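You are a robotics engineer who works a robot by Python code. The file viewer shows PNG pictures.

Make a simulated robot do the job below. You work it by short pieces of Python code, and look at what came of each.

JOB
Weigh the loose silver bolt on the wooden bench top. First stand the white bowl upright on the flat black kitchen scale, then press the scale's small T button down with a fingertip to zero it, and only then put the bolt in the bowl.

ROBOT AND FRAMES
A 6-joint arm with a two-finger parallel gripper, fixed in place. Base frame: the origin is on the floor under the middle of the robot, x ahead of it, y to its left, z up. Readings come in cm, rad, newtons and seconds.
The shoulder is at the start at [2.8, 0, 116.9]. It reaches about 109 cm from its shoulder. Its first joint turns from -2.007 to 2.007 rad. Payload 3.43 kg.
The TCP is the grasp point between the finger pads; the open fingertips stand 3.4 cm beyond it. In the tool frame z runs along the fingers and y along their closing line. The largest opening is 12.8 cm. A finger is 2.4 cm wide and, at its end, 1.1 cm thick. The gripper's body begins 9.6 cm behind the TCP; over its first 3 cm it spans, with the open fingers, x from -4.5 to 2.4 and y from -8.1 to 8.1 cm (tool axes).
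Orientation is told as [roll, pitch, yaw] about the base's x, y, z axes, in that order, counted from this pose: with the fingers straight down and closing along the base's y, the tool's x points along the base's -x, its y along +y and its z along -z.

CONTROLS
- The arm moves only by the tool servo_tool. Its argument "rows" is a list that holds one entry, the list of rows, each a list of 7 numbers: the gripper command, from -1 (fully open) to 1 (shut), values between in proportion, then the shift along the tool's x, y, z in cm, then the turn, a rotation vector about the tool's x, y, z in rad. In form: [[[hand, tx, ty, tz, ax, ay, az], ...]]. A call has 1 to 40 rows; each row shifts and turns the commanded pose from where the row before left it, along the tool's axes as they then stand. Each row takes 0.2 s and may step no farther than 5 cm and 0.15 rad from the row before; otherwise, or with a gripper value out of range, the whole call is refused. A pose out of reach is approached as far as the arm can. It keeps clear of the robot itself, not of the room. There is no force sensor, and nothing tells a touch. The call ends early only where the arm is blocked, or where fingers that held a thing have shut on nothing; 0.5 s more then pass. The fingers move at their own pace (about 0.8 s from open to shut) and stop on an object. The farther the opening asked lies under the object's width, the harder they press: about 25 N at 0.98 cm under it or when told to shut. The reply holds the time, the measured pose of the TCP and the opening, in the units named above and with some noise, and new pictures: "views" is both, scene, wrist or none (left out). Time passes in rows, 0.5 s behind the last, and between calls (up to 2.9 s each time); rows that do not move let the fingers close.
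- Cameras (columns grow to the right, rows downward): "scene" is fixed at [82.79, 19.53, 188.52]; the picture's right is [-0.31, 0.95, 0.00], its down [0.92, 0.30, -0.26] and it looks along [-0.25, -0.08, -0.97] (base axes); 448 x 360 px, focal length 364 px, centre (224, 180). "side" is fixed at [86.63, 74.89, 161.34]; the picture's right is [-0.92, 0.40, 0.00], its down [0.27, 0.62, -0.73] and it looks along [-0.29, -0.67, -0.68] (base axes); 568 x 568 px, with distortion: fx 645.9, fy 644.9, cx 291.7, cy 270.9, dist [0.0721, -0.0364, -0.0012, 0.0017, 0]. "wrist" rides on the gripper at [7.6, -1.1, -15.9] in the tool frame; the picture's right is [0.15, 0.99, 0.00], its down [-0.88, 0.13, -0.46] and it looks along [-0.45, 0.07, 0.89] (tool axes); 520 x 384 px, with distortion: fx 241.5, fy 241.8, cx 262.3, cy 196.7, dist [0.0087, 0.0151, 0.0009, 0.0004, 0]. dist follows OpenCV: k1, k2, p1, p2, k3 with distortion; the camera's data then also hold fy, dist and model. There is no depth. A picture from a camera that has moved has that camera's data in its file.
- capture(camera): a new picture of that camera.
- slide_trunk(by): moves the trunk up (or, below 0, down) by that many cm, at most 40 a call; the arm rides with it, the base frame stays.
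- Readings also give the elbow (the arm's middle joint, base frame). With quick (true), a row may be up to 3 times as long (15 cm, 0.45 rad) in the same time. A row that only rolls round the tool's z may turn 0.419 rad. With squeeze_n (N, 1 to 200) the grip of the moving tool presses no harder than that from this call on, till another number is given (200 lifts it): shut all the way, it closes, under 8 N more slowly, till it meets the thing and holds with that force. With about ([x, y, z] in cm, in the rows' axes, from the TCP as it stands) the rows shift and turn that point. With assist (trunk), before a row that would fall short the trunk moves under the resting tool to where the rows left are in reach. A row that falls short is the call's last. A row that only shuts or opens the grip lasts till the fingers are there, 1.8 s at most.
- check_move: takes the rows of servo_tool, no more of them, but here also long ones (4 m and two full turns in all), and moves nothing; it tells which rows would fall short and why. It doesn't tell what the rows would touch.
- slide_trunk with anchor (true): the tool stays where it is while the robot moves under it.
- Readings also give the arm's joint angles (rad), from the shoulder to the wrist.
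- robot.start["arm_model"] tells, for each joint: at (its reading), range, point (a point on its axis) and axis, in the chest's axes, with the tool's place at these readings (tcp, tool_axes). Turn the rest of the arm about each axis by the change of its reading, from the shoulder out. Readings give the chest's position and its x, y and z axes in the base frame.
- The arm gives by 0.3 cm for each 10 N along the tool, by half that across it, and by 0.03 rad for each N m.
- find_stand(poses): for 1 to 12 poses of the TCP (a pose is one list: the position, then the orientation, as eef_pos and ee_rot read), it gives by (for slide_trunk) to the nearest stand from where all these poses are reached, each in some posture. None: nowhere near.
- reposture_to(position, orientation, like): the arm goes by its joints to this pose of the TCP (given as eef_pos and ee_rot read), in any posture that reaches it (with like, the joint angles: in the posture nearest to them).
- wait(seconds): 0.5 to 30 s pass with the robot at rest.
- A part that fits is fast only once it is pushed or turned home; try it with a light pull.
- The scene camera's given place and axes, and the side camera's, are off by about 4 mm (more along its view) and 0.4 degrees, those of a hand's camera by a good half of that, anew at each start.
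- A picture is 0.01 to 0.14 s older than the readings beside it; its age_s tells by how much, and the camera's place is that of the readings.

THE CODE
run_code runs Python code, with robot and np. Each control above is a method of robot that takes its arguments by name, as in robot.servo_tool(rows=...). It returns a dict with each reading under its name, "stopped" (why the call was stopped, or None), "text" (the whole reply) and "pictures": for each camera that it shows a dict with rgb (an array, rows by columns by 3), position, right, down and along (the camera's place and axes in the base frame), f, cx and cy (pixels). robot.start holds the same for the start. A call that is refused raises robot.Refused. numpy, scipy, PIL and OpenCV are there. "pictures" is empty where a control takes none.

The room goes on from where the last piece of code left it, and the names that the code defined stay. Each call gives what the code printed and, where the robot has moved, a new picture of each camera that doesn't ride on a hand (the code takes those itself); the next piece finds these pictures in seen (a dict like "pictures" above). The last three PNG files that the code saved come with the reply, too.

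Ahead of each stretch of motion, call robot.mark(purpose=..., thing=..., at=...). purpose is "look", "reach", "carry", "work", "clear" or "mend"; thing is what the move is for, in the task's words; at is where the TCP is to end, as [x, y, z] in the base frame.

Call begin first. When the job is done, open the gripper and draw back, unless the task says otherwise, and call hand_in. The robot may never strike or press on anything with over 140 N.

Request:
begin()

```text
The code runs in /workdir/runs/start0.
time_s: 0.0
eef_pos: [54.45, -16.2, 119.33]
ee_rot: [0.0, -0.001, 0.0]
grip_width: 12.79
joint angles: [0.304, 0.237, 0.0, 1.737, 0.0, 1.168, -0.304]
elbow: [16.0, -4.54, 156.85]
trunk travel left (down, up): [-68.4, 10.6]
chest position: [2.79, 0.02, 117.36]
chest axes: [[1.0, 0.0004, 0.0], [-0.0004, 1.0, 0.0], [0.0, 0.0, 1.0]]
at 0 s; pictures: scene, side
```

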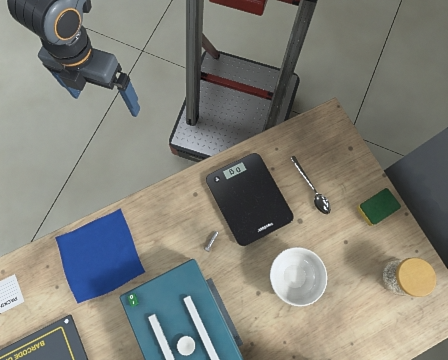

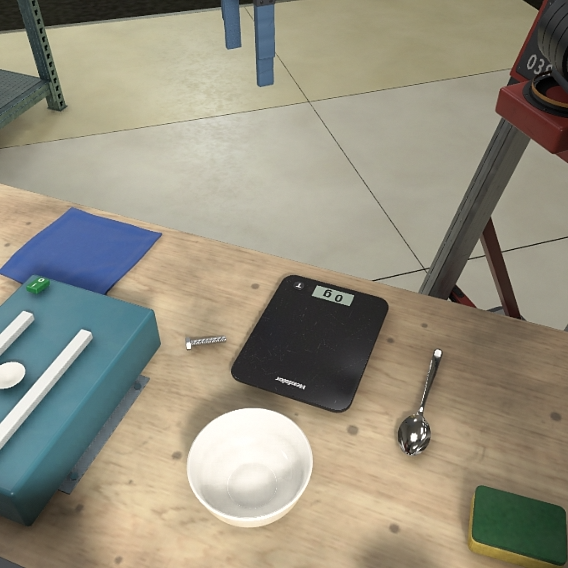

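```python
import cv2, json
from PIL import Image
s=robot.start
print(s.keys())
print(s['arm_model'])
for k,v in s['pictures'].items():
    print(k,{a:b for a,b in v.items() if a!='rgb'})
w=robot.capture(camera='wrist')
print(w['text'])
print({a:b for a,b in w['pictures']['wrist'].items() if a!='rgb'})
Image.fromarray(w['pictures']['wrist']['rgb']).resize((1040,768),Image.LANCZOS).save('w.png')
Image.fromarray(s['pictures']['scene']['rgb']).crop((160,120,360,320)).resize((1200,1200),Image.BICUBIC).save('sc.png')
Image.fromarray(s['pictures']['side']['rgb']).crop((150,250,450,550)).resize((1200,1200),Image.BICUBIC).save('si.png')
```

```text
dict_keys(['stopped', 'text', 'time_s', 'eef_pos', 'ee_rot', 'grip_width', 'joint angles', 'elbow', 'trunk travel left (down, up)', 'chest position', 'chest axes', 'pictures', 'arm_model'])
{'at': [0.30439, 0.23736, 0.0, 1.73643, -0.00052, 1.16763, -0.30386], 'range': [[-1.95477, 1.95477], [-0.31416, 2.70526], [0.0, 0.0], [0.03491, 2.56563], [-2.86234, 2.86234], [-2.00713, 2.00713], [-3.00197, 3.00197]], 'point': [[0.0, 0.0, -10.39], [0.0, 0.0, -0.39], [2.82, -0.89, 11.86], [13.23, -4.15, 39.47], [26.56, -8.34, 37.97], [51.62, -16.22, 26.77], [51.62, -16.22, 19.77]], 'axis': [[0.0, 0.0, -1.0], [0.2998, 0.954, 0.0], [0.0, 0.0, 0.0], [0.2998, 0.954, 0.0], [0.8776, -0.2758, -0.3922], [0.2996, 0.9541, -0.0005], [-0.0001, -0.0005, -1.0]], 'slides': [False, False, False, False, False, False, False], 'tcp': [51.62, -16.23, 1.67], 'tool_axes': [[-1.0, 0.0003, 0.0001], [0.0003, 1.0, -0.0005], [-0.0001, -0.0005, -1.0]]}
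scene {'position': array([ 82.79,  19.53, 188.52]), 'right': array([-0.3086,  0.9512,  0.    ]), 'down': array([ 0.919 ,  0.2981, -0.2579]), 'along': array([-0.2453, -0.0796, -0.9662]), 'f': 364.2, 'cx': 224.0, 'cy': 180.0, 'age_s': 0.043}
wrist {'position': array([ 46.78, -17.31, 135.36]), 'right': array([-0.1459,  0.9893, -0.0015]), 'down': array([0.8807, 0.1306, 0.4555]), 'along': array([ 0.4508,  0.0651, -0.8902]), 'f': 241.5, 'cx': 262.3, 'cy': 196.7, 'fy': 241.8, 'dist': array([0.0087, 0.0151, 0.0009, 0.0004, 0.    ]), 'model': 'radial', 'age_s': 0.018}
side {'position': array([ 86.63,  74.89, 161.34]), 'right': array([-0.9169,  0.3992,  0.    ]), 'down': array([ 0.272 ,  0.6248, -0.7318]), 'along': array([-0.2921, -0.671 , -0.6815]), 'f': 645.9, 'cx': 291.7, 'cy': 270.9, 'fy': 644.9, 'dist': array([ 0.0721, -0.0364, -0.0012,  0.0017,  0.    ]), 'model': 'radial', 'age_s': 0.036}
taken
{'position': array([ 46.78, -17.31, 135.36]), 'right': array([-0.1459,  0.9893, -0.0015]), 'down': array([0.8807, 0.1306, 0.4555]), 'along': array([ 0.4508,  0.0651, -0.8902]), 'f': 241.5, 'cx': 262.3, 'cy': 196.7, 'fy': 241.8, 'dist': array([0.0087, 0.0151, 0.0009, 0.0004, 0.    ]), 'model': 'radial', 'age_s': 0.018}
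at 0 s; pictures: w.png, sc.png, si.png
```

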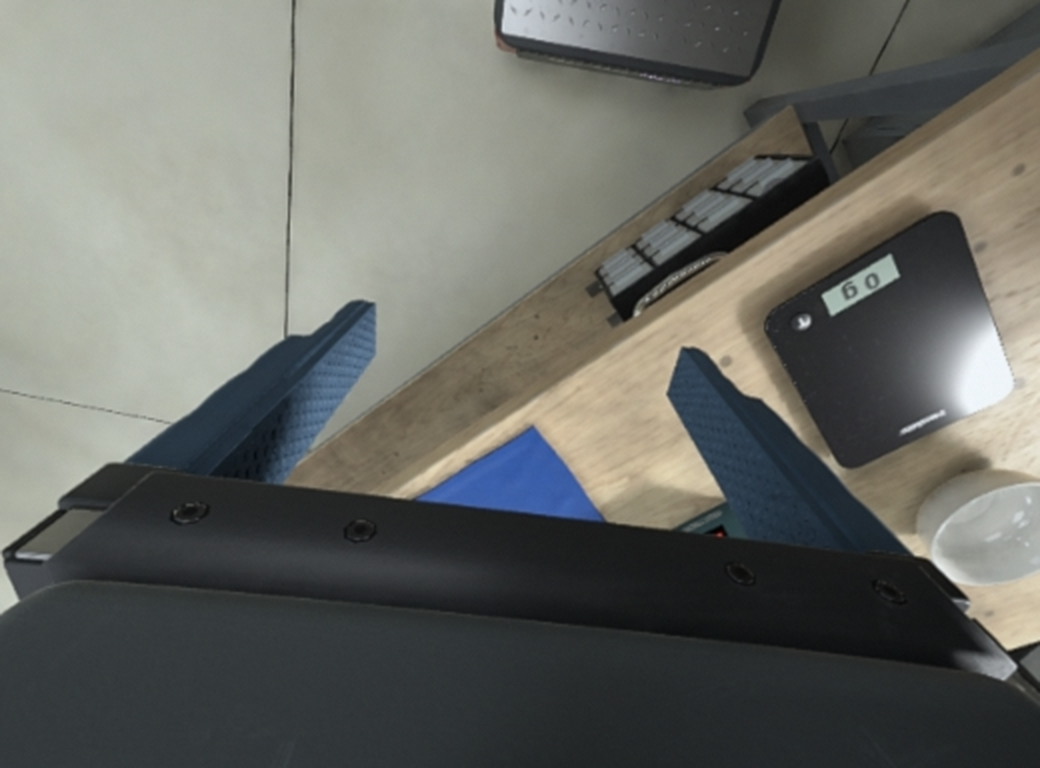

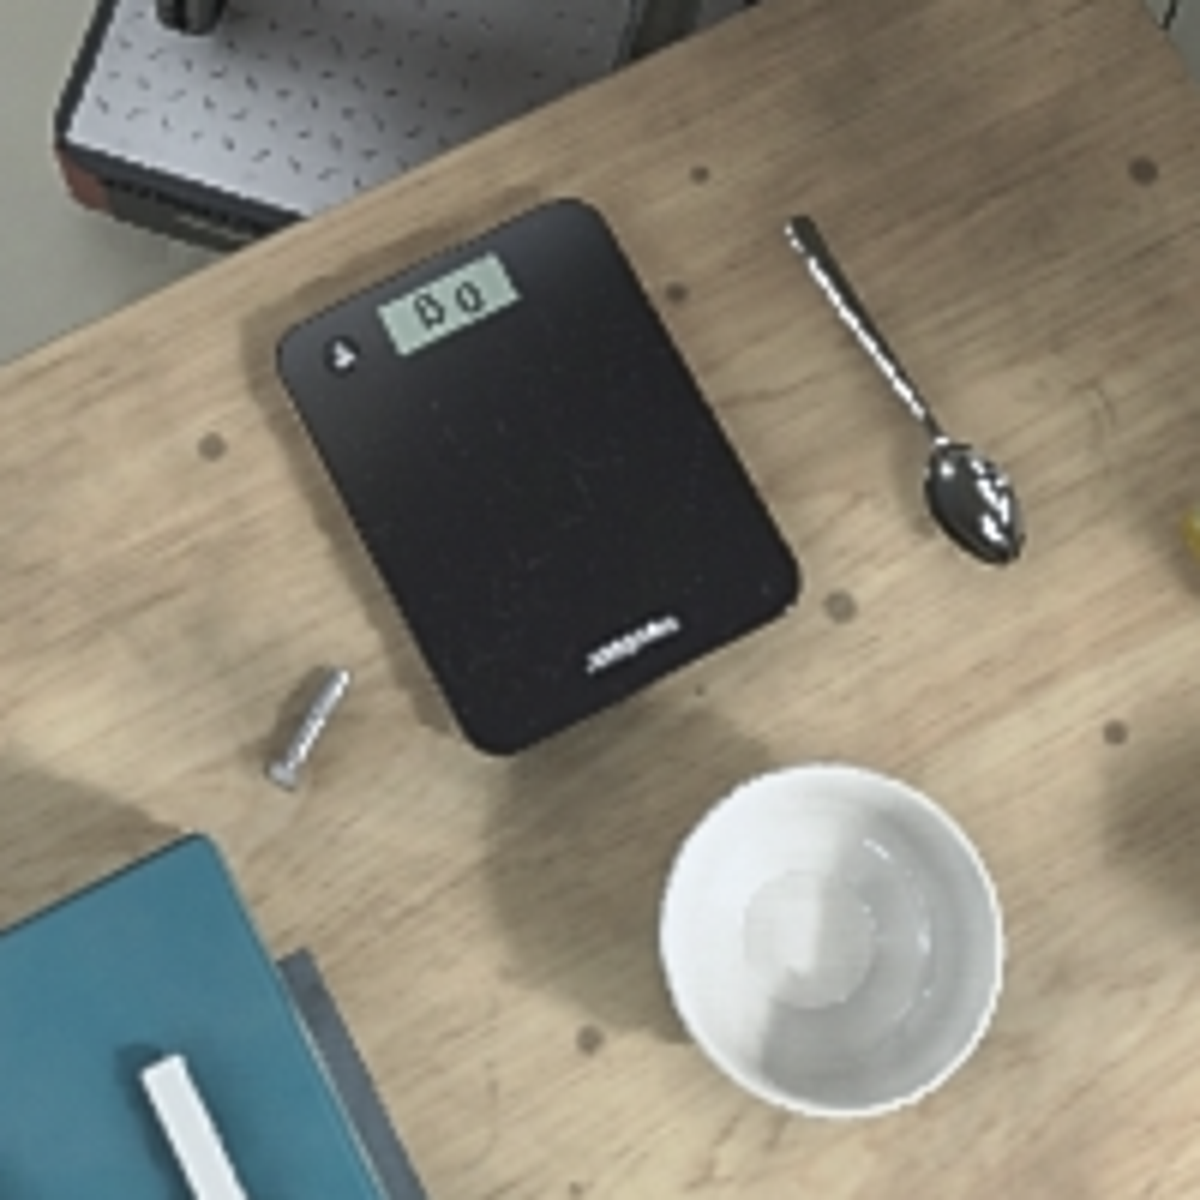

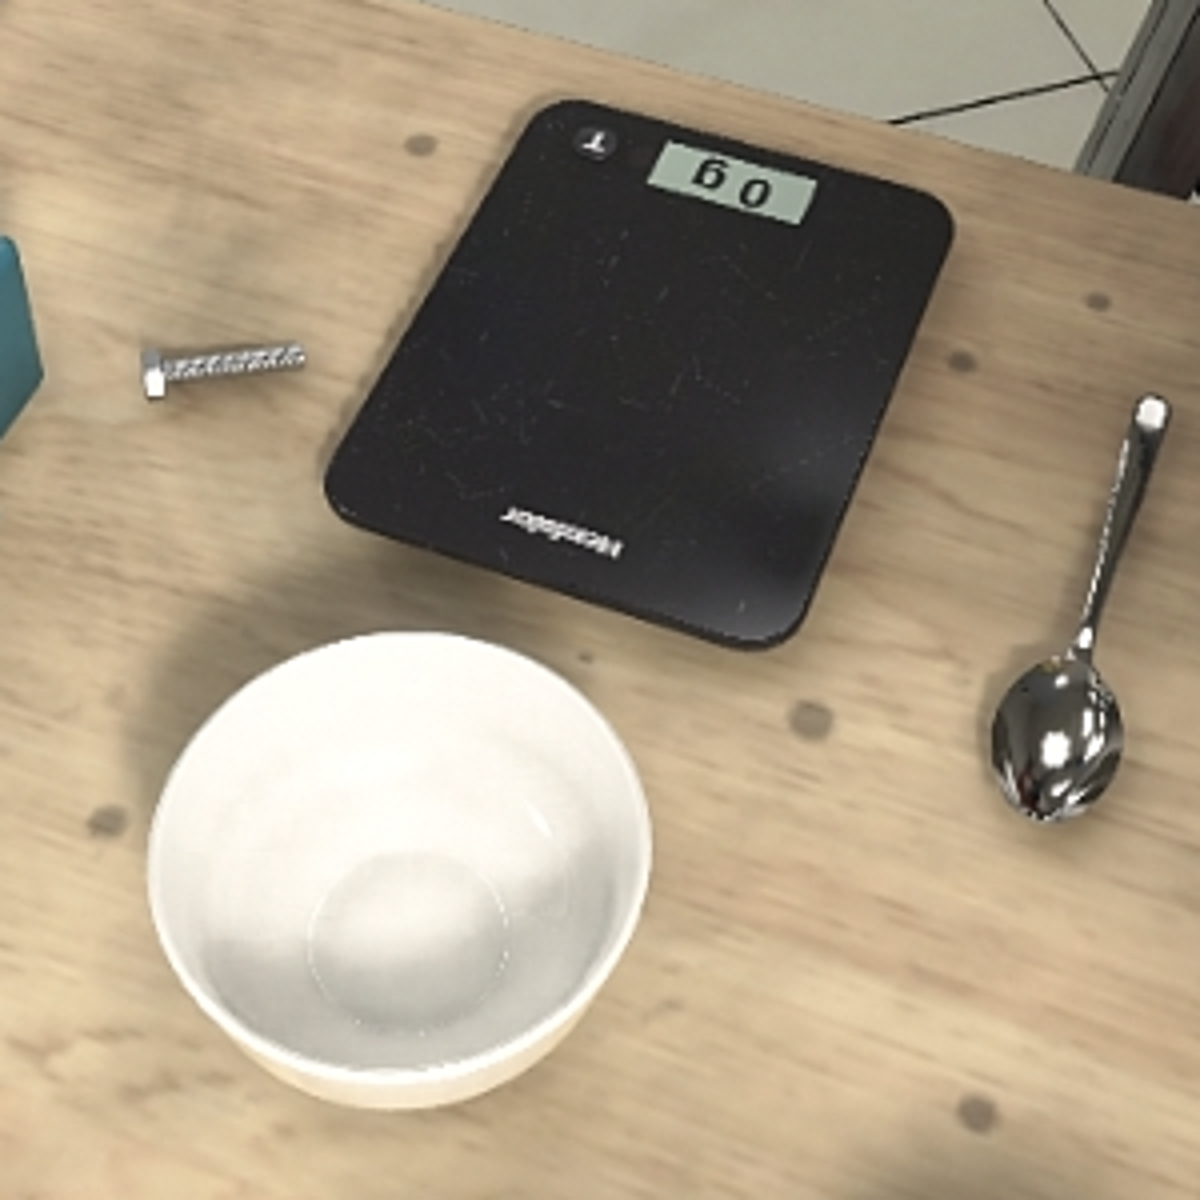

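```python
from scipy.optimize import least_squares
from scipy.spatial.transform import Rotation as Rot
P0={k:dict(v) for k,v in s['pictures'].items()}
def camR(c):
    R=np.array([c['right'],c['down'],c['along']],float)
    U,_,Vt=np.linalg.svd(R); return U@Vt
def camK(c): return np.array([[c['f'],0,c['cx']],[0,c.get('fy',c['f']),c['cy']],[0,0,1.]])
def camD(c): return np.array(c.get('dist',np.zeros(5)),float)
def ray(c,uv):
    p=cv2.undistortPoints(np.array([[uv]],float),camK(c),camD(c))[0,0]
    d=camR(c).T@np.array([p[0],p[1],1.]); return np.array(c['position'],float),d/np.linalg.norm(d)
def proj(c,X):
    X=np.atleast_2d(np.array(X,float)); Y=(X-c['position'])@camR(c).T
    return cv2.projectPoints(Y,np.zeros(3),np.zeros(3),camK(c),camD(c))[0][:,0]
def onz(c,uv,z):
    o,d=ray(c,uv); return o+d*(z-o[2])/d[2]
def tri(obs):
    A=np.zeros((3,3));b=np.zeros(3)
    for c,uv in obs:
        o,d=ray(c,uv);M=np.eye(3)-np.outer(d,d);A+=M;b+=M@o
    X=np.linalg.solve(A,b)
    return X,[np.round(proj(c,X)[0]-uv,1) for c,uv in obs]
sc=lambda x,y:(160+x/6,120+y/6)
si=lambda x,y:(150+x/4,250+y/4)
wr=lambda x,y:(x/2,y/2)
S,D,W=P0['scene'],P0['side'],P0['wrist']
pts={'T':[(S,sc(342,355)),(D,si(596,141)),(W,wr(802,322))],
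'knot1':[(S,sc(211,446)),(D,si(420,145)),(W,wr(727,360))],
'knot2':[(S,sc(677,293)),(D,si(962,361)),(W,wr(980,246))],
'knot3':[(S,sc(700,174)),(D,si(1098,301)),(W,wr(1019,170))],
'knot4':[(S,sc(840,606)),(D,si(811,719))],
'knot5':[(S,sc(589,1040)),(D,si(106,822))],
'knot6':[(S,sc(1115,733)),(D,si(977,1113))],
'lcd1':[(S,sc(377,308)),(D,si(668,140)),(W,wr(822,293))],
'lcd2':[(S,sc(494,252)),(D,si(818,179)),(W,wr(892,254))],
'lcd3':[(S,sc(522,297)),(D,si(801,224)),(W,wr(901,277))],
'lcd4':[(S,sc(403,356)),(D,si(647,183)),(W,wr(832,316))],
'bolthead':[(S,sc(283,778)),(D,si(153,374))],
'bolttip':[(S,sc(341,672)),(D,si(304,355))],
'bowlbottom':[(S,sc(811,938)),(D,si(409,943))],
}
for k,o in pts.items():
    X,e=tri(o);print(k,np.round(X,2),e, np.round(tri(o[:2])[0],2))
```

```text
T [57.79 10.04 92.06] [array([ 2.2, -2.5]), array([-3.7,  0.8]), array([-2. ,  1.1])] [57.83  9.78 91.72]
knot1 [63.29  5.49 89.95] [array([ 2.4, -2.4]), array([-3.2,  0.7]), array([-2.1,  1.2])] [63.35  5.12 89.51]
knot2 [49.44 23.85 89.97] [array([ 2.1, -2.8]), array([-3.9,  1.1]), array([-2.7,  1.7])] [49.55 23.73 89.77]
knot3 [43.4  23.28 90.  ] [array([ 2.1, -2.7]), array([-4.,  1.]), array([-3. ,  1.9])] [43.47 23.16 89.74]
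knot4 [61.52 34.86 89.69] [array([ 1.4, -2.5]), array([-5.9,  1.8])] [61.52 34.86 89.69]
knot5 [83.16 29.29 89.52] [array([ 1.1, -2.7]), array([-5.9,  1.7])] [83.16 29.29 89.52]
knot6 [63.23 48.08 89.7 ] [array([ 1.5, -2.6]), array([-7. ,  2.1])] [63.23 48.08 89.7 ]
lcd1 [55.06 10.85 91.77] [array([ 2.2, -2.6]), array([-3.3,  0.8]), array([-2.4,  1.5])] [55.13 10.59 91.45]
lcd2 [50.88 15.18 91.96] [array([ 2.2, -2.5]), array([-3.7,  0.8]), array([-2.4,  1.4])] [50.91 14.97 91.63]
lcd3 [52.58 17.01 91.93] [array([ 2. , -2.5]), array([-3.9,  1. ]), array([-1.9,  1. ])] [52.61 16.85 91.67]
lcd4 [56.89 12.68 91.82] [array([ 2.2, -2.6]), array([-4. ,  0.9]), array([-1.9,  1.1])] [56.93 12.46 91.51]
bolthead [76.72 13.19 90.51] [array([ 1.2, -2.6]), array([-5.1,  1.3])] [76.72 13.19 90.51]
bolttip [71.41 14.17 90.09] [array([ 1.3, -2.6]), array([-5.2,  1.4])] [71.41 14.17 90.09]
bowlbottom [76.12 37.23 90.24] [array([ 1.1, -2.6]), array([-6.1,  1.9])] [76.12 37.23 90.24]
at 0 s; pictures: none, as the robot has not moved
```

```python
def avg(cam,n=6):
    L=[robot.capture(camera=cam)['pictures'][cam] for _ in range(n)]
    c=dict(L[0]); c['rgb']=np.mean([l['rgb'].astype(float) for l in L],0).round().astype(np.uint8)
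    for k in ['position','right','down','along']: c[k]=np.mean([l[k] for l in L],0)
    return c
def crop(c,box,k,name,marks=None,gamma=1):
    im=(255*(c['rgb']/255.)**gamma).astype(np.uint8)
    im=np.array(Image.fromarray(im).crop(box).resize(((box[2]-box[0])*k,(box[3]-box[1])*k),Image.BICUBIC))
    if marks is not None:
        for u,v in marks:
            cv2.circle(im,(int(round((u-box[0])*k)),int(round((v-box[1])*k))),2,(255,0,0),-1)
    Image.fromarray(im).save(name)
S=avg('scene');D=avg('side');W=avg('wrist')
R0=np.diag([-1.,1,-1])
def Rtool(rpy): return Rot.from_euler('xyz',rpy).as_matrix()@R0
def tips(r):
    R=Rtool(r['ee_rot']);p=np.array(r['eef_pos']);g=r['grip_width']/2
    return np.array([p+R@np.array([x,sg*(g+t),3.4]) for sg in(-1,1) for t in (0,1.1) for x in(-1.2,1.2)])
T=tips(s)
crop(S,(40,50,160,130),10,'a.png',proj(S,T))
crop(D,(200,0,300,100),10,'b.png',proj(D,T))
crop(W,(150,120,400,250),5,'c.png',proj(W,T))
print(W['position'],W['right'],W['down'],W['along'])
```

```text
[ 46.78 -17.31 135.36] [-0.1459  0.9893 -0.0015] [0.8807 0.1306 0.4555] [ 0.4508  0.0651 -0.8902]
at 0 s; pictures: a.png, b.png, c.png
```

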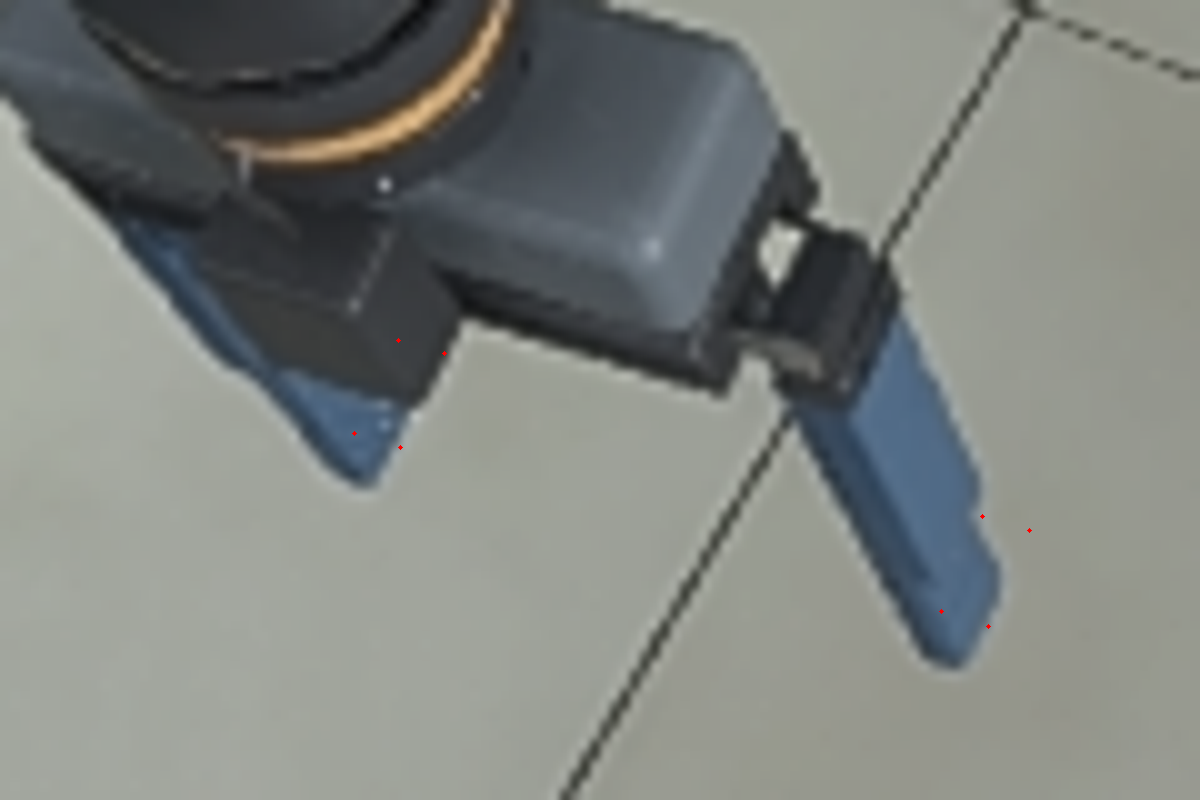

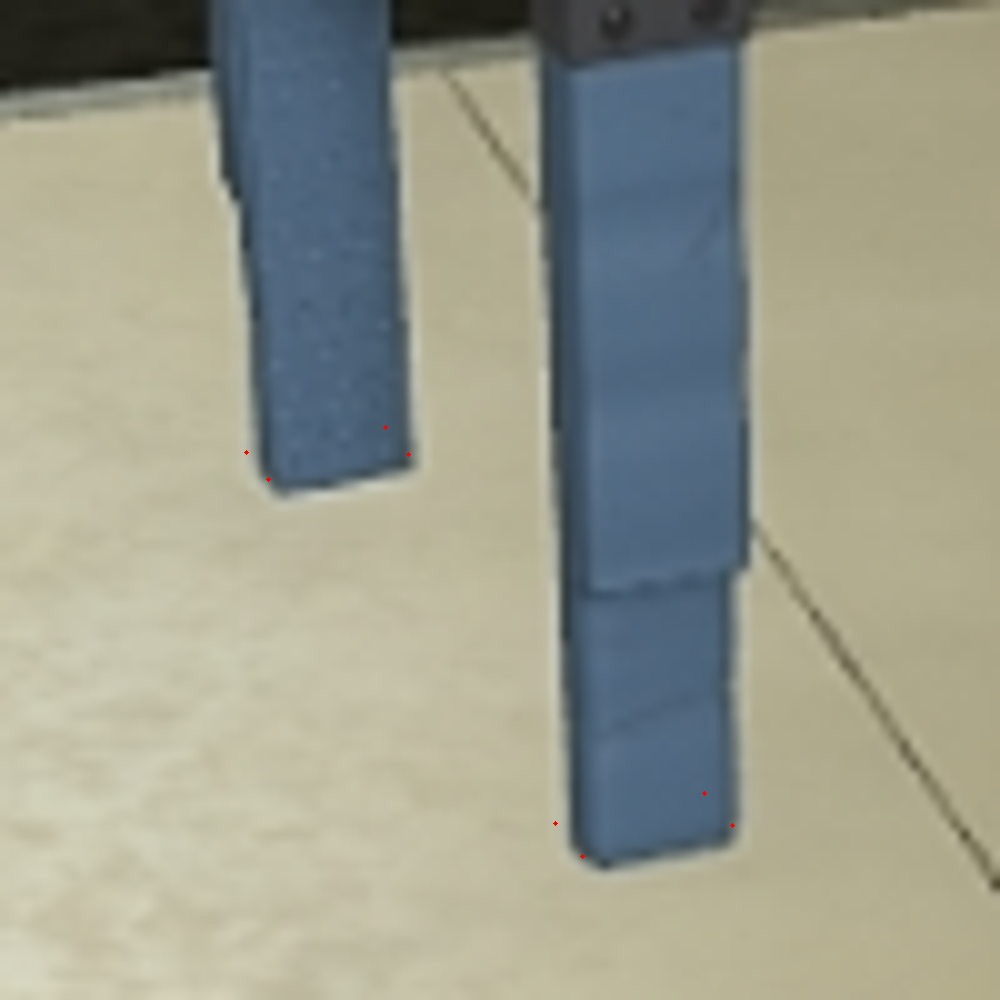

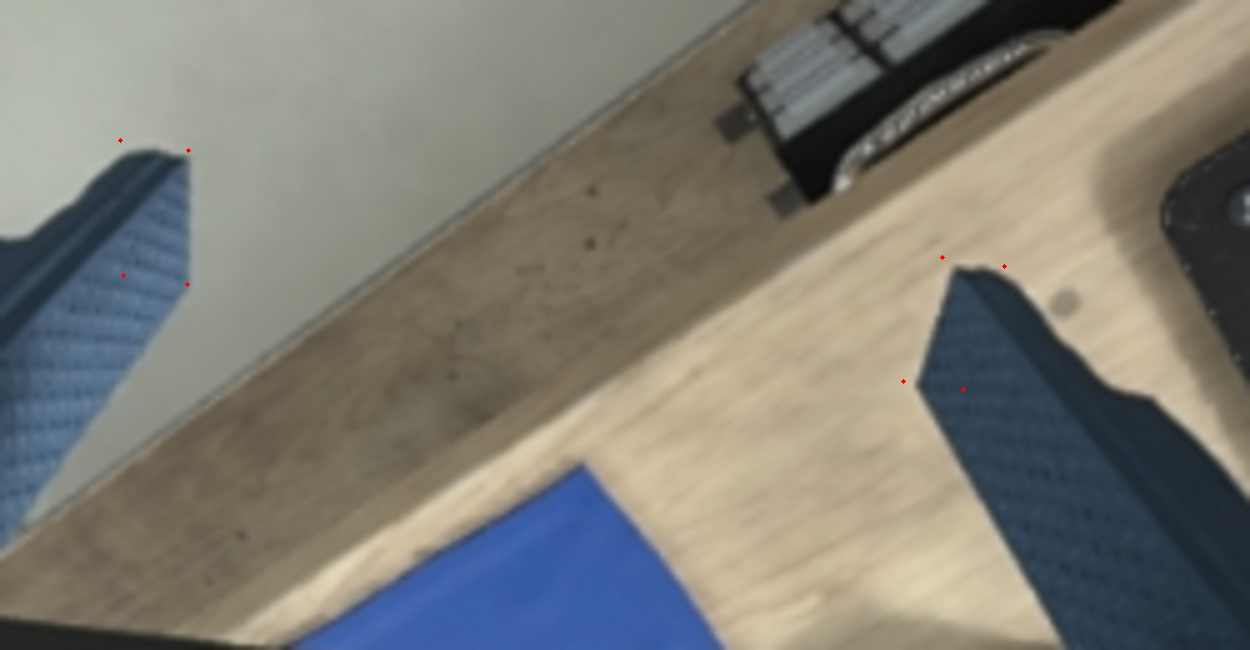

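```python
def corr(c,p):
    # p: shift (camera axes, cm), rotvec (camera axes)
    R=camR(c); R2=Rot.from_rotvec(p[3:]).as_matrix()@R
    d=dict(c); d['position']=np.array(c['position'],float)+R.T@p[:3]; d['right'],d['down'],d['along']=R2
    return d
S['n']='scene';D['n']='side';W['n']='wrist'
for k in P0: P0[k]['n']=k
def tp(r,v): return np.array(r['eef_pos'])+Rtool(r['ee_rot'])@np.array(v,float)
known=[(W,(150+188.5/5,120+220/5),tp(s,[0,-6.4,3.4]),0.8),(W,(150+936.5/5,120+326.5/5),tp(s,[0,6.4,3.4]),0.8),
(D,(234.45,48.0),tp(s,[0,-6.4,3.4]),0.7),(D,(266.6,85.4),tp(s,[0,7.35,3.4]),0.9),
(S,(138.0,112.3),tp(s,[0,7.35,3.4]),0.8),(S,(77.2,98.8),tp(s,[-1.15,-6.4,3.4]),0.8)]
def BA(pts,known,verbose=True):
    names=list(pts); X0=[tri(pts[k])[0] for k in names]
    idx={'scene':0,'side':6,'wrist':12}
    sig=np.r_[[.3,.3,.6],[.005]*3,[.3,.3,.6],[.005]*3,[.17,.17,.3],[.003]*3]
    def f(x):
        r=list(x[:18]/sig)
        for i,k in enumerate(names):
            X=x[20+3*i:23+3*i]
            for c,uv in pts[k]:
                j=idx[c['n']]; r+=list((proj(corr(c,x[j:j+6]),X)[0]-uv)/(0.35 if k[:3] in('kno','lcd','T') else 0.8))
            if k.startswith('knot'): r.append((X[2]-x[18])/0.02)
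            if k.startswith('lcd'): r.append((X[2]-x[19])/0.02)
        for c,uv,X,sg in known:
            j=idx[c['n']]; r+=list((proj(corr(c,x[j:j+6]),X)[0]-uv)/sg)
        return np.array(r)
    o=least_squares(f,np.r_[np.zeros(18),90,92,np.ravel(X0)])
    x=o.x; sd=np.sqrt(np.diag(np.linalg.inv(o.jac.T@o.jac)))
    C={n:x[j:j+6] for n,j in idx.items()}
    X={k:x[20+3*i:23+3*i] for i,k in enumerate(names)}
    if verbose:
        print('cost',o.cost,len(o.fun)-len(x),'bench',x[18],sd[18],'scale',x[19],sd[19])
        for n in C: print(n,np.round(C[n][:3],2),np.round(np.degrees(C[n][3:]),2))
        for i,k in enumerate(names): print(k,np.round(X[k],2),np.round(sd[20+3*i:23+3*i],2))
        print(np.round(o.fun[-2*len(known):],1))
    return C,X
C,X=BA(pts,known)
cc=lambda c:corr(c,C[c['n']])
crop(S,(260,235,340,315),12,'a.png')
crop(D,(180,395,320,535),8,'b.png',gamma=3)
crop(W,(440,220,520,300),12,'c.png')
```

```text
cost 13.687227076324849 50 bench 90.23846031853355 0.1703695131724122 scale 92.13541945740293 0.15654315854890022
scene [ 0.16 -0.38  0.27] [-0.45 -0.25  0.07]
side [-0.18  0.02  0.38] [-0.16  0.04 -0.2 ]
wrist [-0.15 -0.06  0.15] [-0.02 -0.06  0.03]
T [57.41  9.91 92.34] [0.1  0.12 0.16]
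knot1 [62.89  5.39 90.24] [0.1  0.12 0.17]
knot2 [49.1  23.67 90.24] [0.12 0.17 0.17]
knot3 [43.09 23.12 90.24] [0.13 0.17 0.17]
knot4 [61.07 34.79 90.24] [0.13 0.21 0.17]
knot5 [82.57 29.32 90.24] [0.17 0.19 0.17]
knot6 [62.78 47.92 90.24] [0.15 0.26 0.17]
lcd1 [54.7  10.73 92.13] [0.1  0.13 0.16]
lcd2 [50.53 15.04 92.14] [0.1  0.14 0.16]
lcd3 [52.24 16.84 92.14] [0.1  0.15 0.16]
lcd4 [56.51 12.54 92.13] [0.1  0.13 0.16]
bolthead [76.16 13.36 91.21] [0.17 0.26 0.36]
bolttip [70.88 14.3  90.77] [0.17 0.26 0.36]
bowlbottom [75.6  37.17 90.91] [0.18 0.26 0.36]
[ 0.9  0.3 -1.1 -0.7  0.  -0.1 -0.3 -0.6 -0.3 -0.6  0.2 -0.3]
at 0 s; pictures: a.png, b.png, c.png
```

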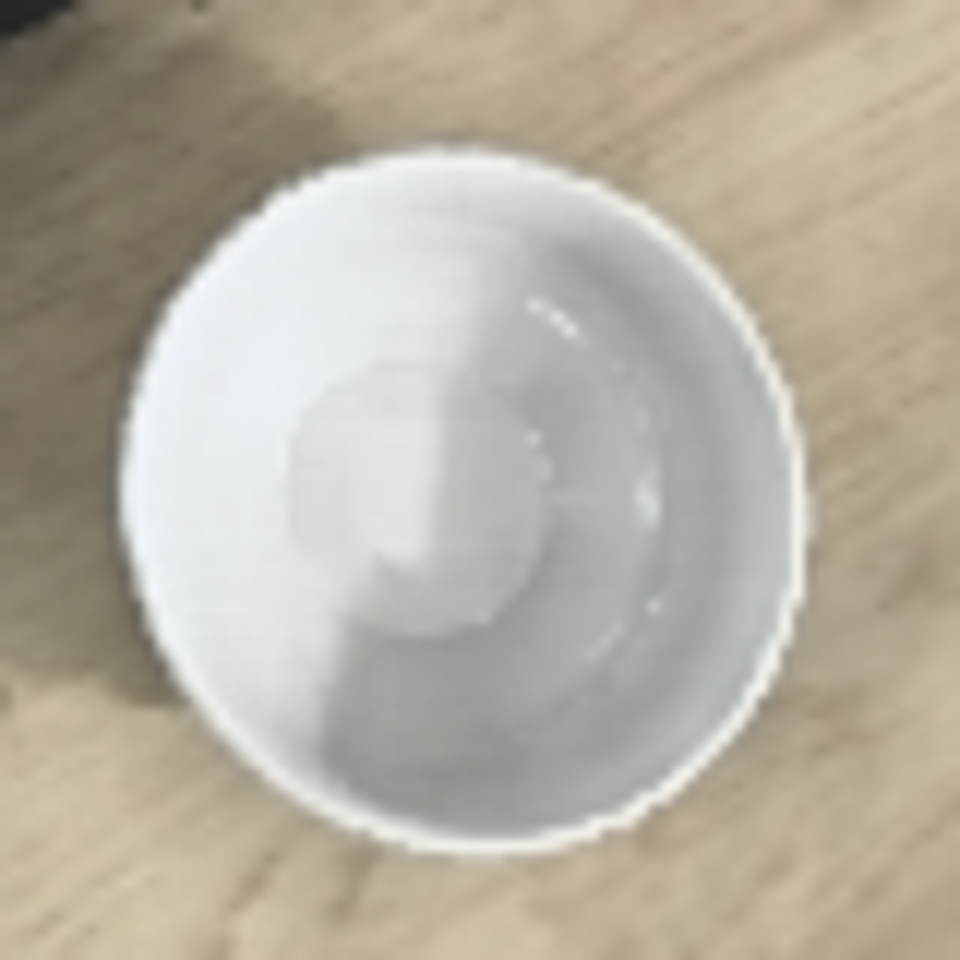

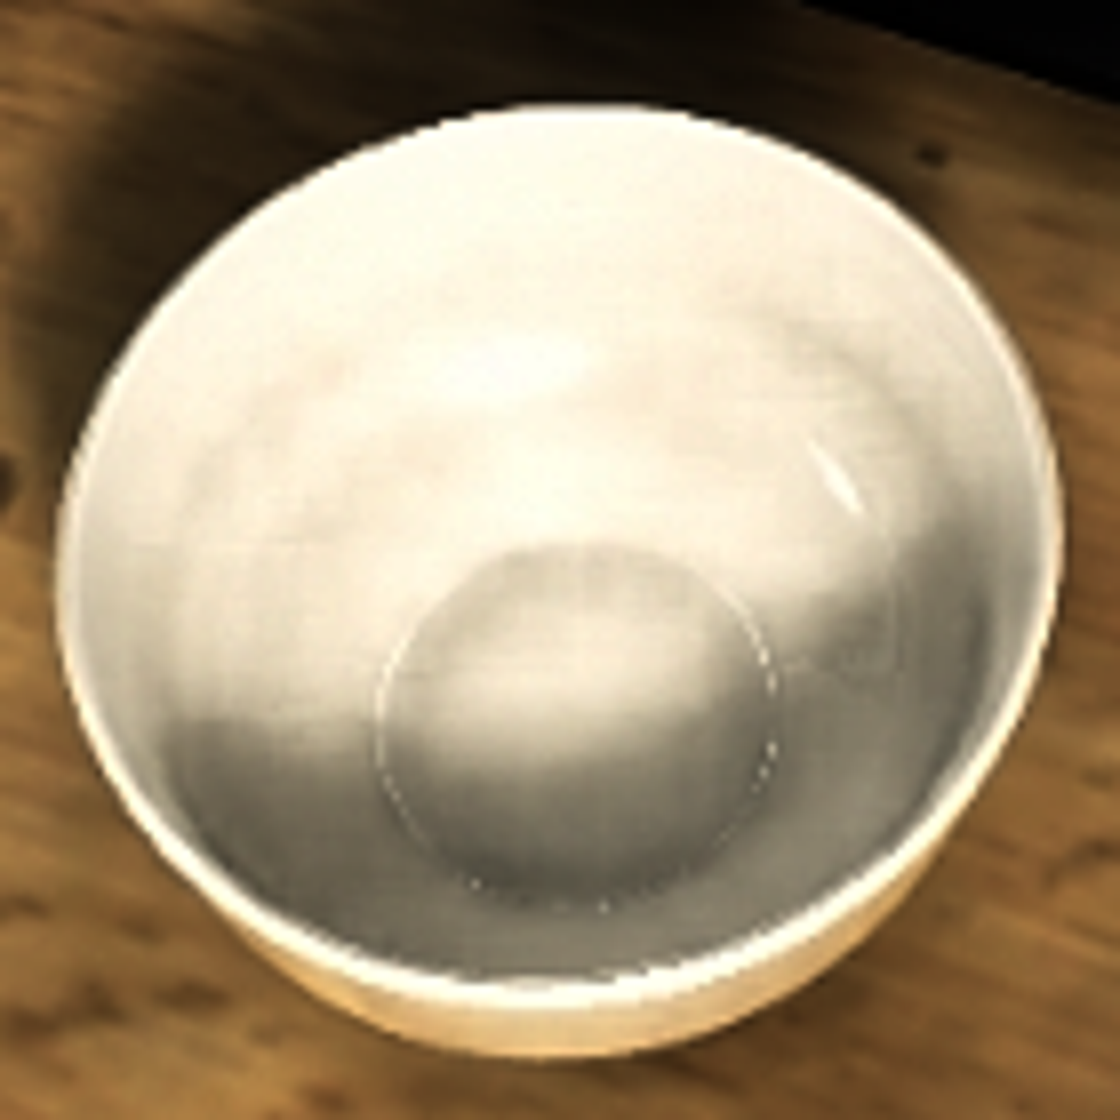

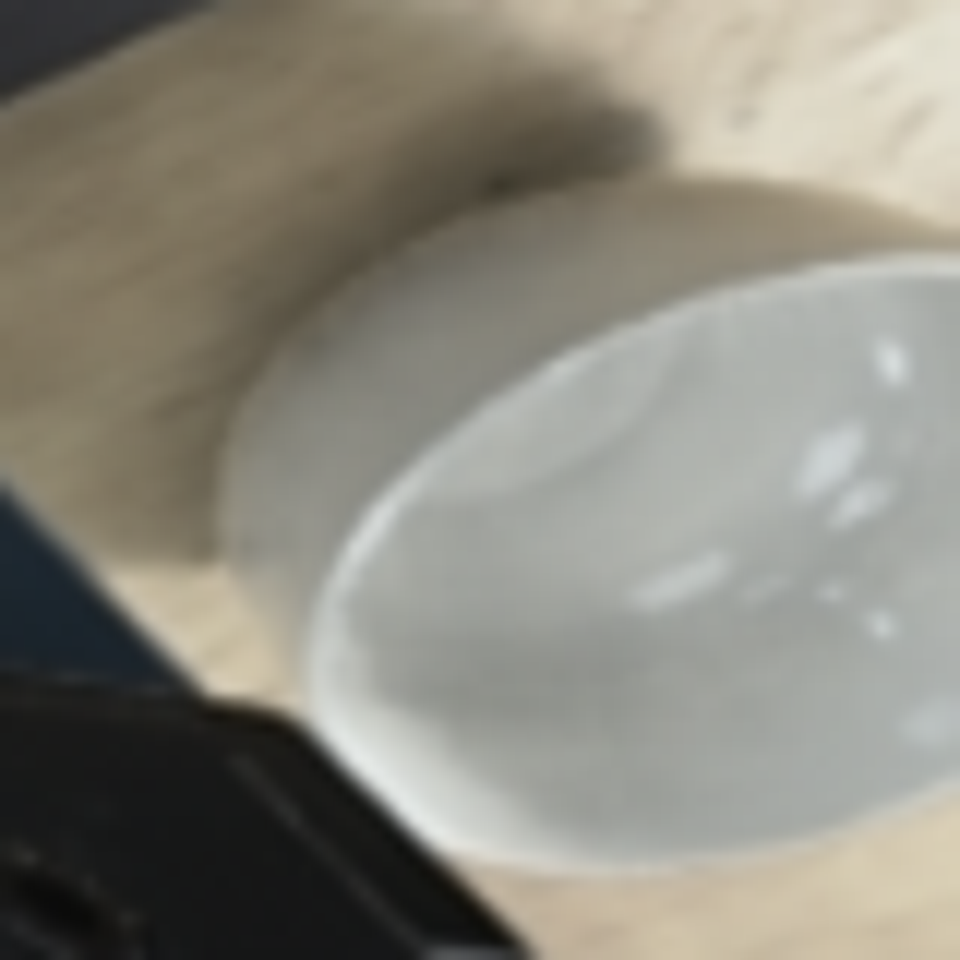

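```python
rimS=[(260+x/12,235+y/12) for x,y in [(450,146),(120,490),(809,520),(480,857),(215,255),(700,248),(715,750),(225,745)]]
rimD=[(180+x/8,395+y/8) for x,y in [(590,103),(56,580),(1063,540),(540,1008),(300,181),(880,194),(150,843),(900,868),(110,375),(1020,700)]]
rimW=[(440+x/12,220+y/12) for x,y in [(920,252),(306,670),(620,876),(560,356),(400,482),(900,808)]]
def fitcirc(obs,x0):
    def f(x): return [np.linalg.norm(onz(c,uv,x[2])[:2]-x[:2])-x[3] for c,L in obs for uv in L]
    o=least_squares(f,x0); return o.x,np.round(o.fun,2)
print(fitcirc([(cc(S),rimS),(cc(D),rimD),(cc(W),rimW)],[75,37,97,7]))
print(fitcirc([(cc(S),rimS),(cc(D),rimD)],[75,37,97,7]))
bowl=fitcirc([(cc(S),rimS),(cc(D),rimD),(cc(W),rimW)],[75,37,97,7])[0]
botS=[(260+x/12,235+y/12) for x,y in [(285,490),(420,362),(553,500),(420,637)]]
botD=[(180+x/8,395+y/8) for x,y in [(378,730),(580,542),(777,700),(580,910),(475,884),(740,615),(420,620)]]
print(fitcirc([(cc(S),botS),(cc(D),botD)],[75,37,91,3]))
# outer profile: min radius by silhouette rays at each z
sil=[(cc(D),(180+x/8,395+y/8)) for x,y in [(560,1060),(400,1030),(300,980),(240,930),(800,980),(900,895)]]+[(cc(W),(440+x/12,220+y/12)) for x,y in [(217,510),(260,365),(400,242),(680,178),(850,203),(260,630)]]
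for z in np.arange(90.5,98,.5):
    print(z,np.round([np.linalg.norm(onz(c,uv,z)[:2]-bowl[:2]) for c,uv in sil],2))
zs=92.13
for n,uvs in dict(left=[(285,385),(465,730)],right=[(612,225),(797,560)],front=[(300,323),(550,200)],back=[(525,750),(780,615)]).items():
    print(n,[np.round(onz(cc(S),sc(*u),zs),2) for u in uvs])
for n,uvs in dict(left=[(530,122),(330,475)],right=[(952,245),(805,610)],front=[(600,102),(920,190)],back=[(355,517),(730,640)]).items():
    print(n,[np.round(onz(cc(D),si(*u),zs),2) for u in uvs])
crop(S,(100,220,260,360),7,'a.png')
crop(D,(0,250,250,540),4,'b.png')
```

```text
(array([75.60468799, 37.06192158, 96.2783277 ,  6.98346339]), array([ 0.  ,  0.09, -0.02,  0.04, -0.12,  0.09, -0.11,  0.11, -0.02,
       -0.03,  0.05, -0.01, -0.04, -0.  ,  0.02, -0.03, -0.04, -0.05,
        0.09, -0.06,  0.13,  0.04, -0.07, -0.07]))
(array([75.60536831, 37.04850597, 96.2408759 ,  6.98325575]), array([ 0.  ,  0.07,  0.01,  0.05, -0.13,  0.11, -0.09,  0.1 , -0.  ,
       -0.03,  0.06, -0.02, -0.03,  0.01,  0.01, -0.03, -0.04, -0.05]))
(array([75.6096646 , 37.11931927, 91.00096482,  2.88479117]), array([ 0.02, -0.05, -0.01,  0.02,  0.01, -0.01,  0.06,  0.02, -0.05,
       -0.  ,  0.  ]))
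90.5 [4.87 4.99 5.27 5.53 5.   5.35 5.07 3.84 3.64 4.68 6.29 7.06]
91.0 [5.12 5.18 5.41 5.61 5.19 5.48 5.12 4.35 4.27 4.82 6.05 6.73]
91.5 [5.36 5.38 5.55 5.71 5.39 5.61 5.26 4.9  4.91 5.05 5.9  6.45]
92.0 [5.6  5.59 5.7  5.82 5.6  5.75 5.49 5.47 5.55 5.35 5.82 6.25]
92.5 [5.84 5.8  5.86 5.93 5.8  5.9  5.78 6.06 6.2  5.73 5.83 6.13]
93.0 [6.08 6.01 6.03 6.06 6.01 6.06 6.14 6.67 6.84 6.15 5.93 6.1 ]
93.5 [6.32 6.22 6.2  6.19 6.23 6.22 6.56 7.28 7.49 6.62 6.11 6.15]
94.0 [6.56 6.44 6.38 6.33 6.44 6.39 7.01 7.9  8.13 7.12 6.37 6.28]
94.5 [6.8  6.66 6.56 6.48 6.66 6.57 7.5  8.52 8.78 7.65 6.69 6.5 ]
95.0 [7.04 6.88 6.75 6.64 6.88 6.75 8.02 9.15 9.43 8.2  7.07 6.78]
95.5 [ 7.29  7.1   6.94  6.8   7.1   6.94  8.57  9.78 10.07  8.77  7.5   7.13]
96.0 [ 7.53  7.32  7.14  6.97  7.33  7.13  9.13 10.42 10.72  9.35  7.97  7.53]
96.5 [ 7.77  7.55  7.34  7.14  7.55  7.32  9.71 11.06 11.37  9.95  8.47  7.98]
97.0 [ 8.01  7.77  7.54  7.32  7.78  7.52 10.3  11.7  12.02 10.56  9.    8.46]
97.5 [ 8.25  8.    7.75  7.51  8.01  7.72 10.9  12.34 12.67 11.17  9.56  8.98]
left [array([59.51,  7.86, 92.13]), array([71.83, 20.31, 92.13])]
right [array([47.52, 19.85, 92.13]), array([60.09, 32.14, 92.13])]
front [array([56.51,  7.57, 92.13]), array([47.24, 16.75, 92.13])]
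back [array([71.85, 23.05, 92.13]), array([62.7 , 32.07, 92.13])]
left [array([59.22,  7.72, 92.13]), array([72.14, 20.88, 92.13])]
right [array([47.62, 20.  , 92.13]), array([60.04, 32.18, 92.13])]
front [array([56.28,  7.78, 92.13]), array([47.28, 17.03, 92.13])]
back [array([71.98, 22.88, 92.13]), array([62.75, 32.25, 92.13])]
at 0 s; pictures: a.png, b.png
```

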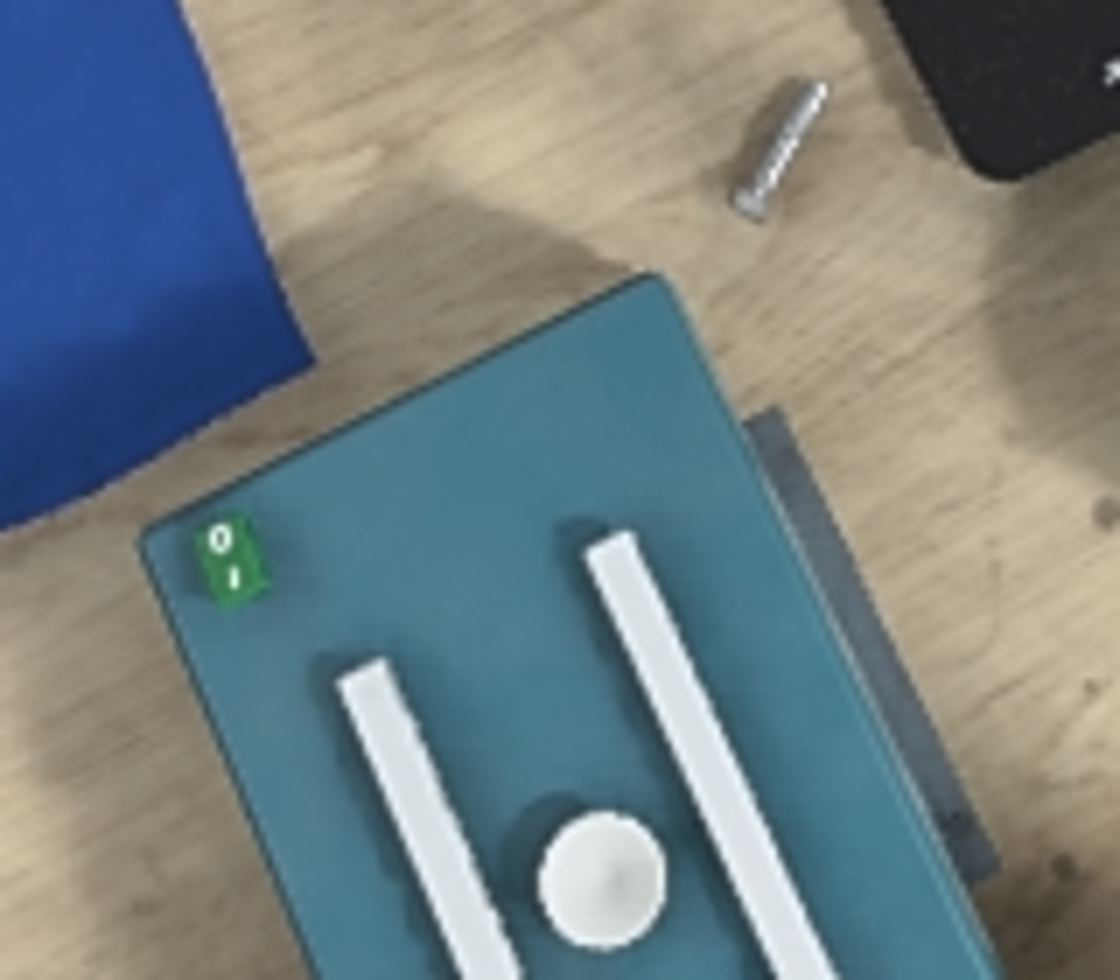

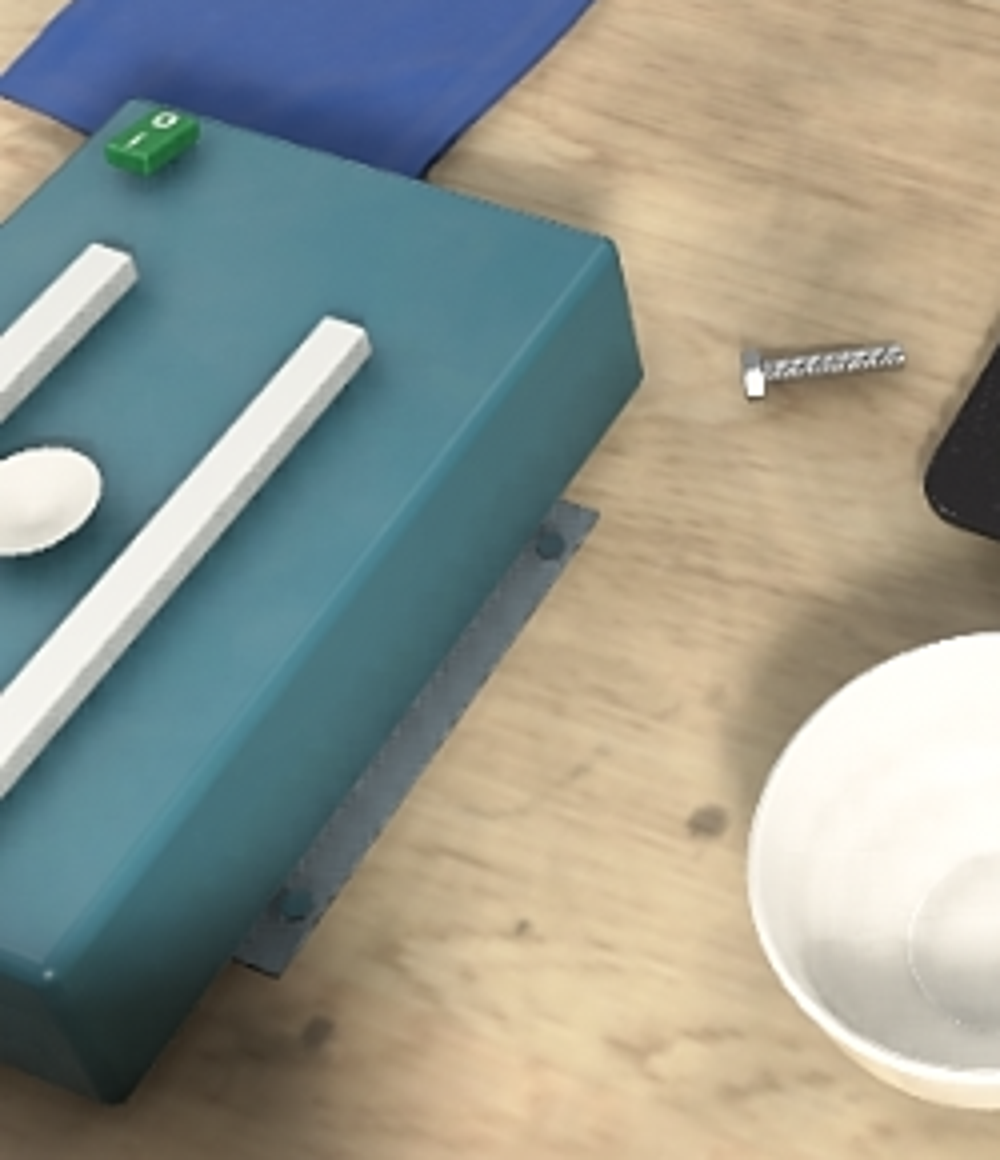

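```python
print('box corner',tri([(cc(S),(100+657/7,220+274/7)),(cc(D),(608/4,250+238/4))]))
print('box corner2',tri([(cc(S),(100+142/7,220+540/7)),(cc(D),(130/4,250+100/4))]))
print('rail',tri([(cc(S),(100+632/7,220+529/7)),(cc(D),(364/4,250+327/4))]))
from scipy.spatial.transform import Slerp
from math import comb
gcmd=lambda w:float(np.clip(1-2*w/12.8,-1,1))
def bez(ctrl,t):
    ctrl=np.array(ctrl,float);n=len(ctrl)-1
    return sum(comb(n,i)*((1-t)**(n-i)*t**i)[:,None]*ctrl[i] for i in range(n+1))
def ease(n,a=0.3,b=0.3):
    t=(np.arange(n)+.5)/n
    v=np.minimum(1,np.minimum(np.sin(np.clip(t/max(a,1e-6),0,1)*np.pi/2),np.sin(np.clip((1-t)/max(b,1e-6),0,1)*np.pi/2)))
    return np.cumsum(v)/v.sum()
def path(ctrl,Ra,Rb,ga,gb,n,rs=(0,1),gs=(0,1),a=.3,b=.3):
    t=np.linspace(0,1,500);Q=bez(ctrl,t);L=np.r_[0,np.cumsum(np.linalg.norm(np.diff(Q,axis=0),axis=1))]
    e=ease(n,a,b);P=np.array([np.interp(e*L[-1],L,Q[:,i]) for i in range(3)]).T
    sl=Slerp([0,1],Rot.from_matrix([Ra,Rb]));fr=lambda u,r:float(np.clip((u-r[0])/(r[1]-r[0]),0,1))
    return [(P[i],sl(fr(e[i],rs)).as_matrix(),ga+(gb-ga)*fr(e[i],gs)) for i in range(n)]
def torows(p,R,L):
    rows=[];p=np.array(p,float)
    for q,Q,g in L:
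        rows.append([float(g)]+[float(v) for v in R.T@(q-p)]+[float(v) for v in Rot.from_matrix(R.T@Q).as_rotvec()]);p,R=q,Q
    return rows
pose=lambda r:(np.array(r['eef_pos'],float),Rtool(r['ee_rot']))
tilt=np.radians(18);Rg=Rtool([tilt,0,0])
pg=np.array([bowl[0],bowl[1]-6.81,96.25])-0.5*Rg[:,2]
pre=pg-7*Rg[:,2]
p,R=pose(s)
L=path([p,p+[10,20,0],pre-10*Rg[:,2],pre],R,Rg,-1,gcmd(3.6),16,rs=(0,.9),gs=(.2,.85))
rows=torows(p,R,L)
print(pg,pre);print(np.round([l[0] for l in L],1));print(np.linalg.norm(np.array(rows)[:,1:4],axis=1).round(1))
print(robot.check_move(rows=[rows+[[0,0,0,7,0,0,0]]])['text'])
```

```text
box corner (array([79.80564421, 11.42989422, 97.89889202]), [array([-0.1,  0.2]), array([ 0.4, -0.1])])
box corner2 (array([93.50121162, -2.24664959, 97.73227295]), [array([-0.1,  0.2]), array([ 0.4, -0.1])])
rail (array([87.98692562, 13.4993357 , 99.25076552]), [array([-0.1,  0.4]), array([ 0.7, -0.2])])
[75.60468799 30.09741309 96.72552826] [ 75.60468799  27.93429413 103.38292387]
[[ 54.8 -15.6 119.3]
 [ 55.7 -13.8 119.3]
 [ 57.1 -11.  119.2]
 [ 58.8  -7.5 118.9]
 [ 60.7  -3.7 118.5]
 [ 62.7   0.  118. ]
 [ 64.6   3.8 117.2]
 [ 66.4   7.5 116.3]
 [ 68.3  11.2 115.3]
 [ 70.1  14.9 113.9]
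 [ 71.8  18.4 112.3]
 [ 73.4  21.9 110.4]
 [ 74.6  24.8 108.1]
 [ 75.4  26.7 105.8]
 [ 75.6  27.7 104. ]
 [ 75.6  27.9 103.4]]
[0.7 2.  3.1 3.9 4.3 4.3 4.3 4.3 4.3 4.3 4.3 4.3 3.9 3.1 2.  0.7]
every row is in reach
at 0 s; pictures: scene, side
```

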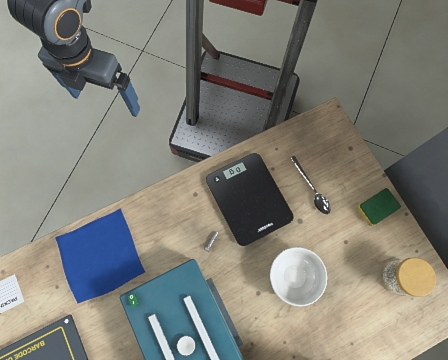

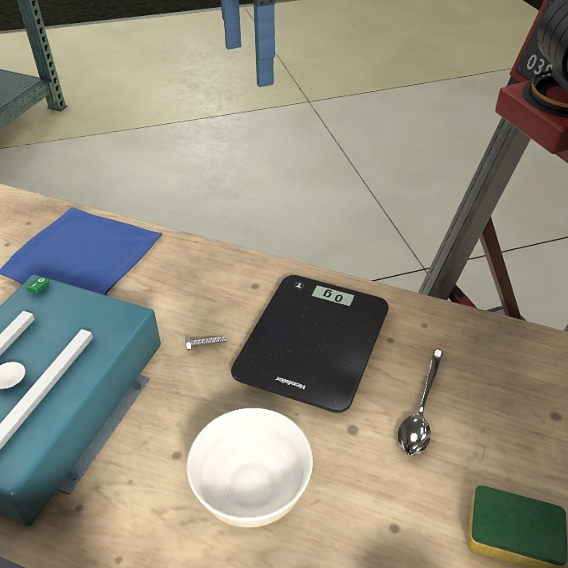

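```python
robot.mark(purpose='reach',thing='white bowl',at=[float(v) for v in pg])
r1=robot.servo_tool(rows=[rows]);print(r1['text'])
def shot(cam,n=4):
    c=avg(cam,n);c['n']=cam;return c
W1=shot('wrist');D1=shot('side');S1=shot('scene')
circ=lambda c,z,r,n=40:np.array([[c[0]+r*np.cos(t),c[1]+r*np.sin(t),z] for t in np.linspace(0,2*np.pi,n,endpoint=False)])
M=np.vstack([circ(bowl,bowl[2],bowl[3]),list(X.values()),tips(r1)])
crop(W1,(0,0,520,384),3,'a.png',proj(cc(W1),M))
crop(D1,(170,280,370,540),5,'b.png',proj(cc(D1),M))
```

```text
time_s: 3.6
eef_pos: [75.69, 28.13, 103.48]
ee_rot: [0.311, 0.001, -0.004]
grip_width: 3.6
joint angles: [-0.272, 0.902, 0.0, 1.073, 0.335, 1.103, 0.134]
elbow: [37.15, 9.6, 139.83]
joints allow a turn about the tool's z of: [2.793, -3.142]
trunk travel left (down, up): [-68.4, 10.6]
chest position: [2.79, 0.03, 117.36]
chest axes: [[1.0, 0.0, -0.0001], [0.0, 1.0, -0.0001], [0.0001, 0.0001, 1.0]]
at 4 s; pictures: scene, side, a.png, b.png
```

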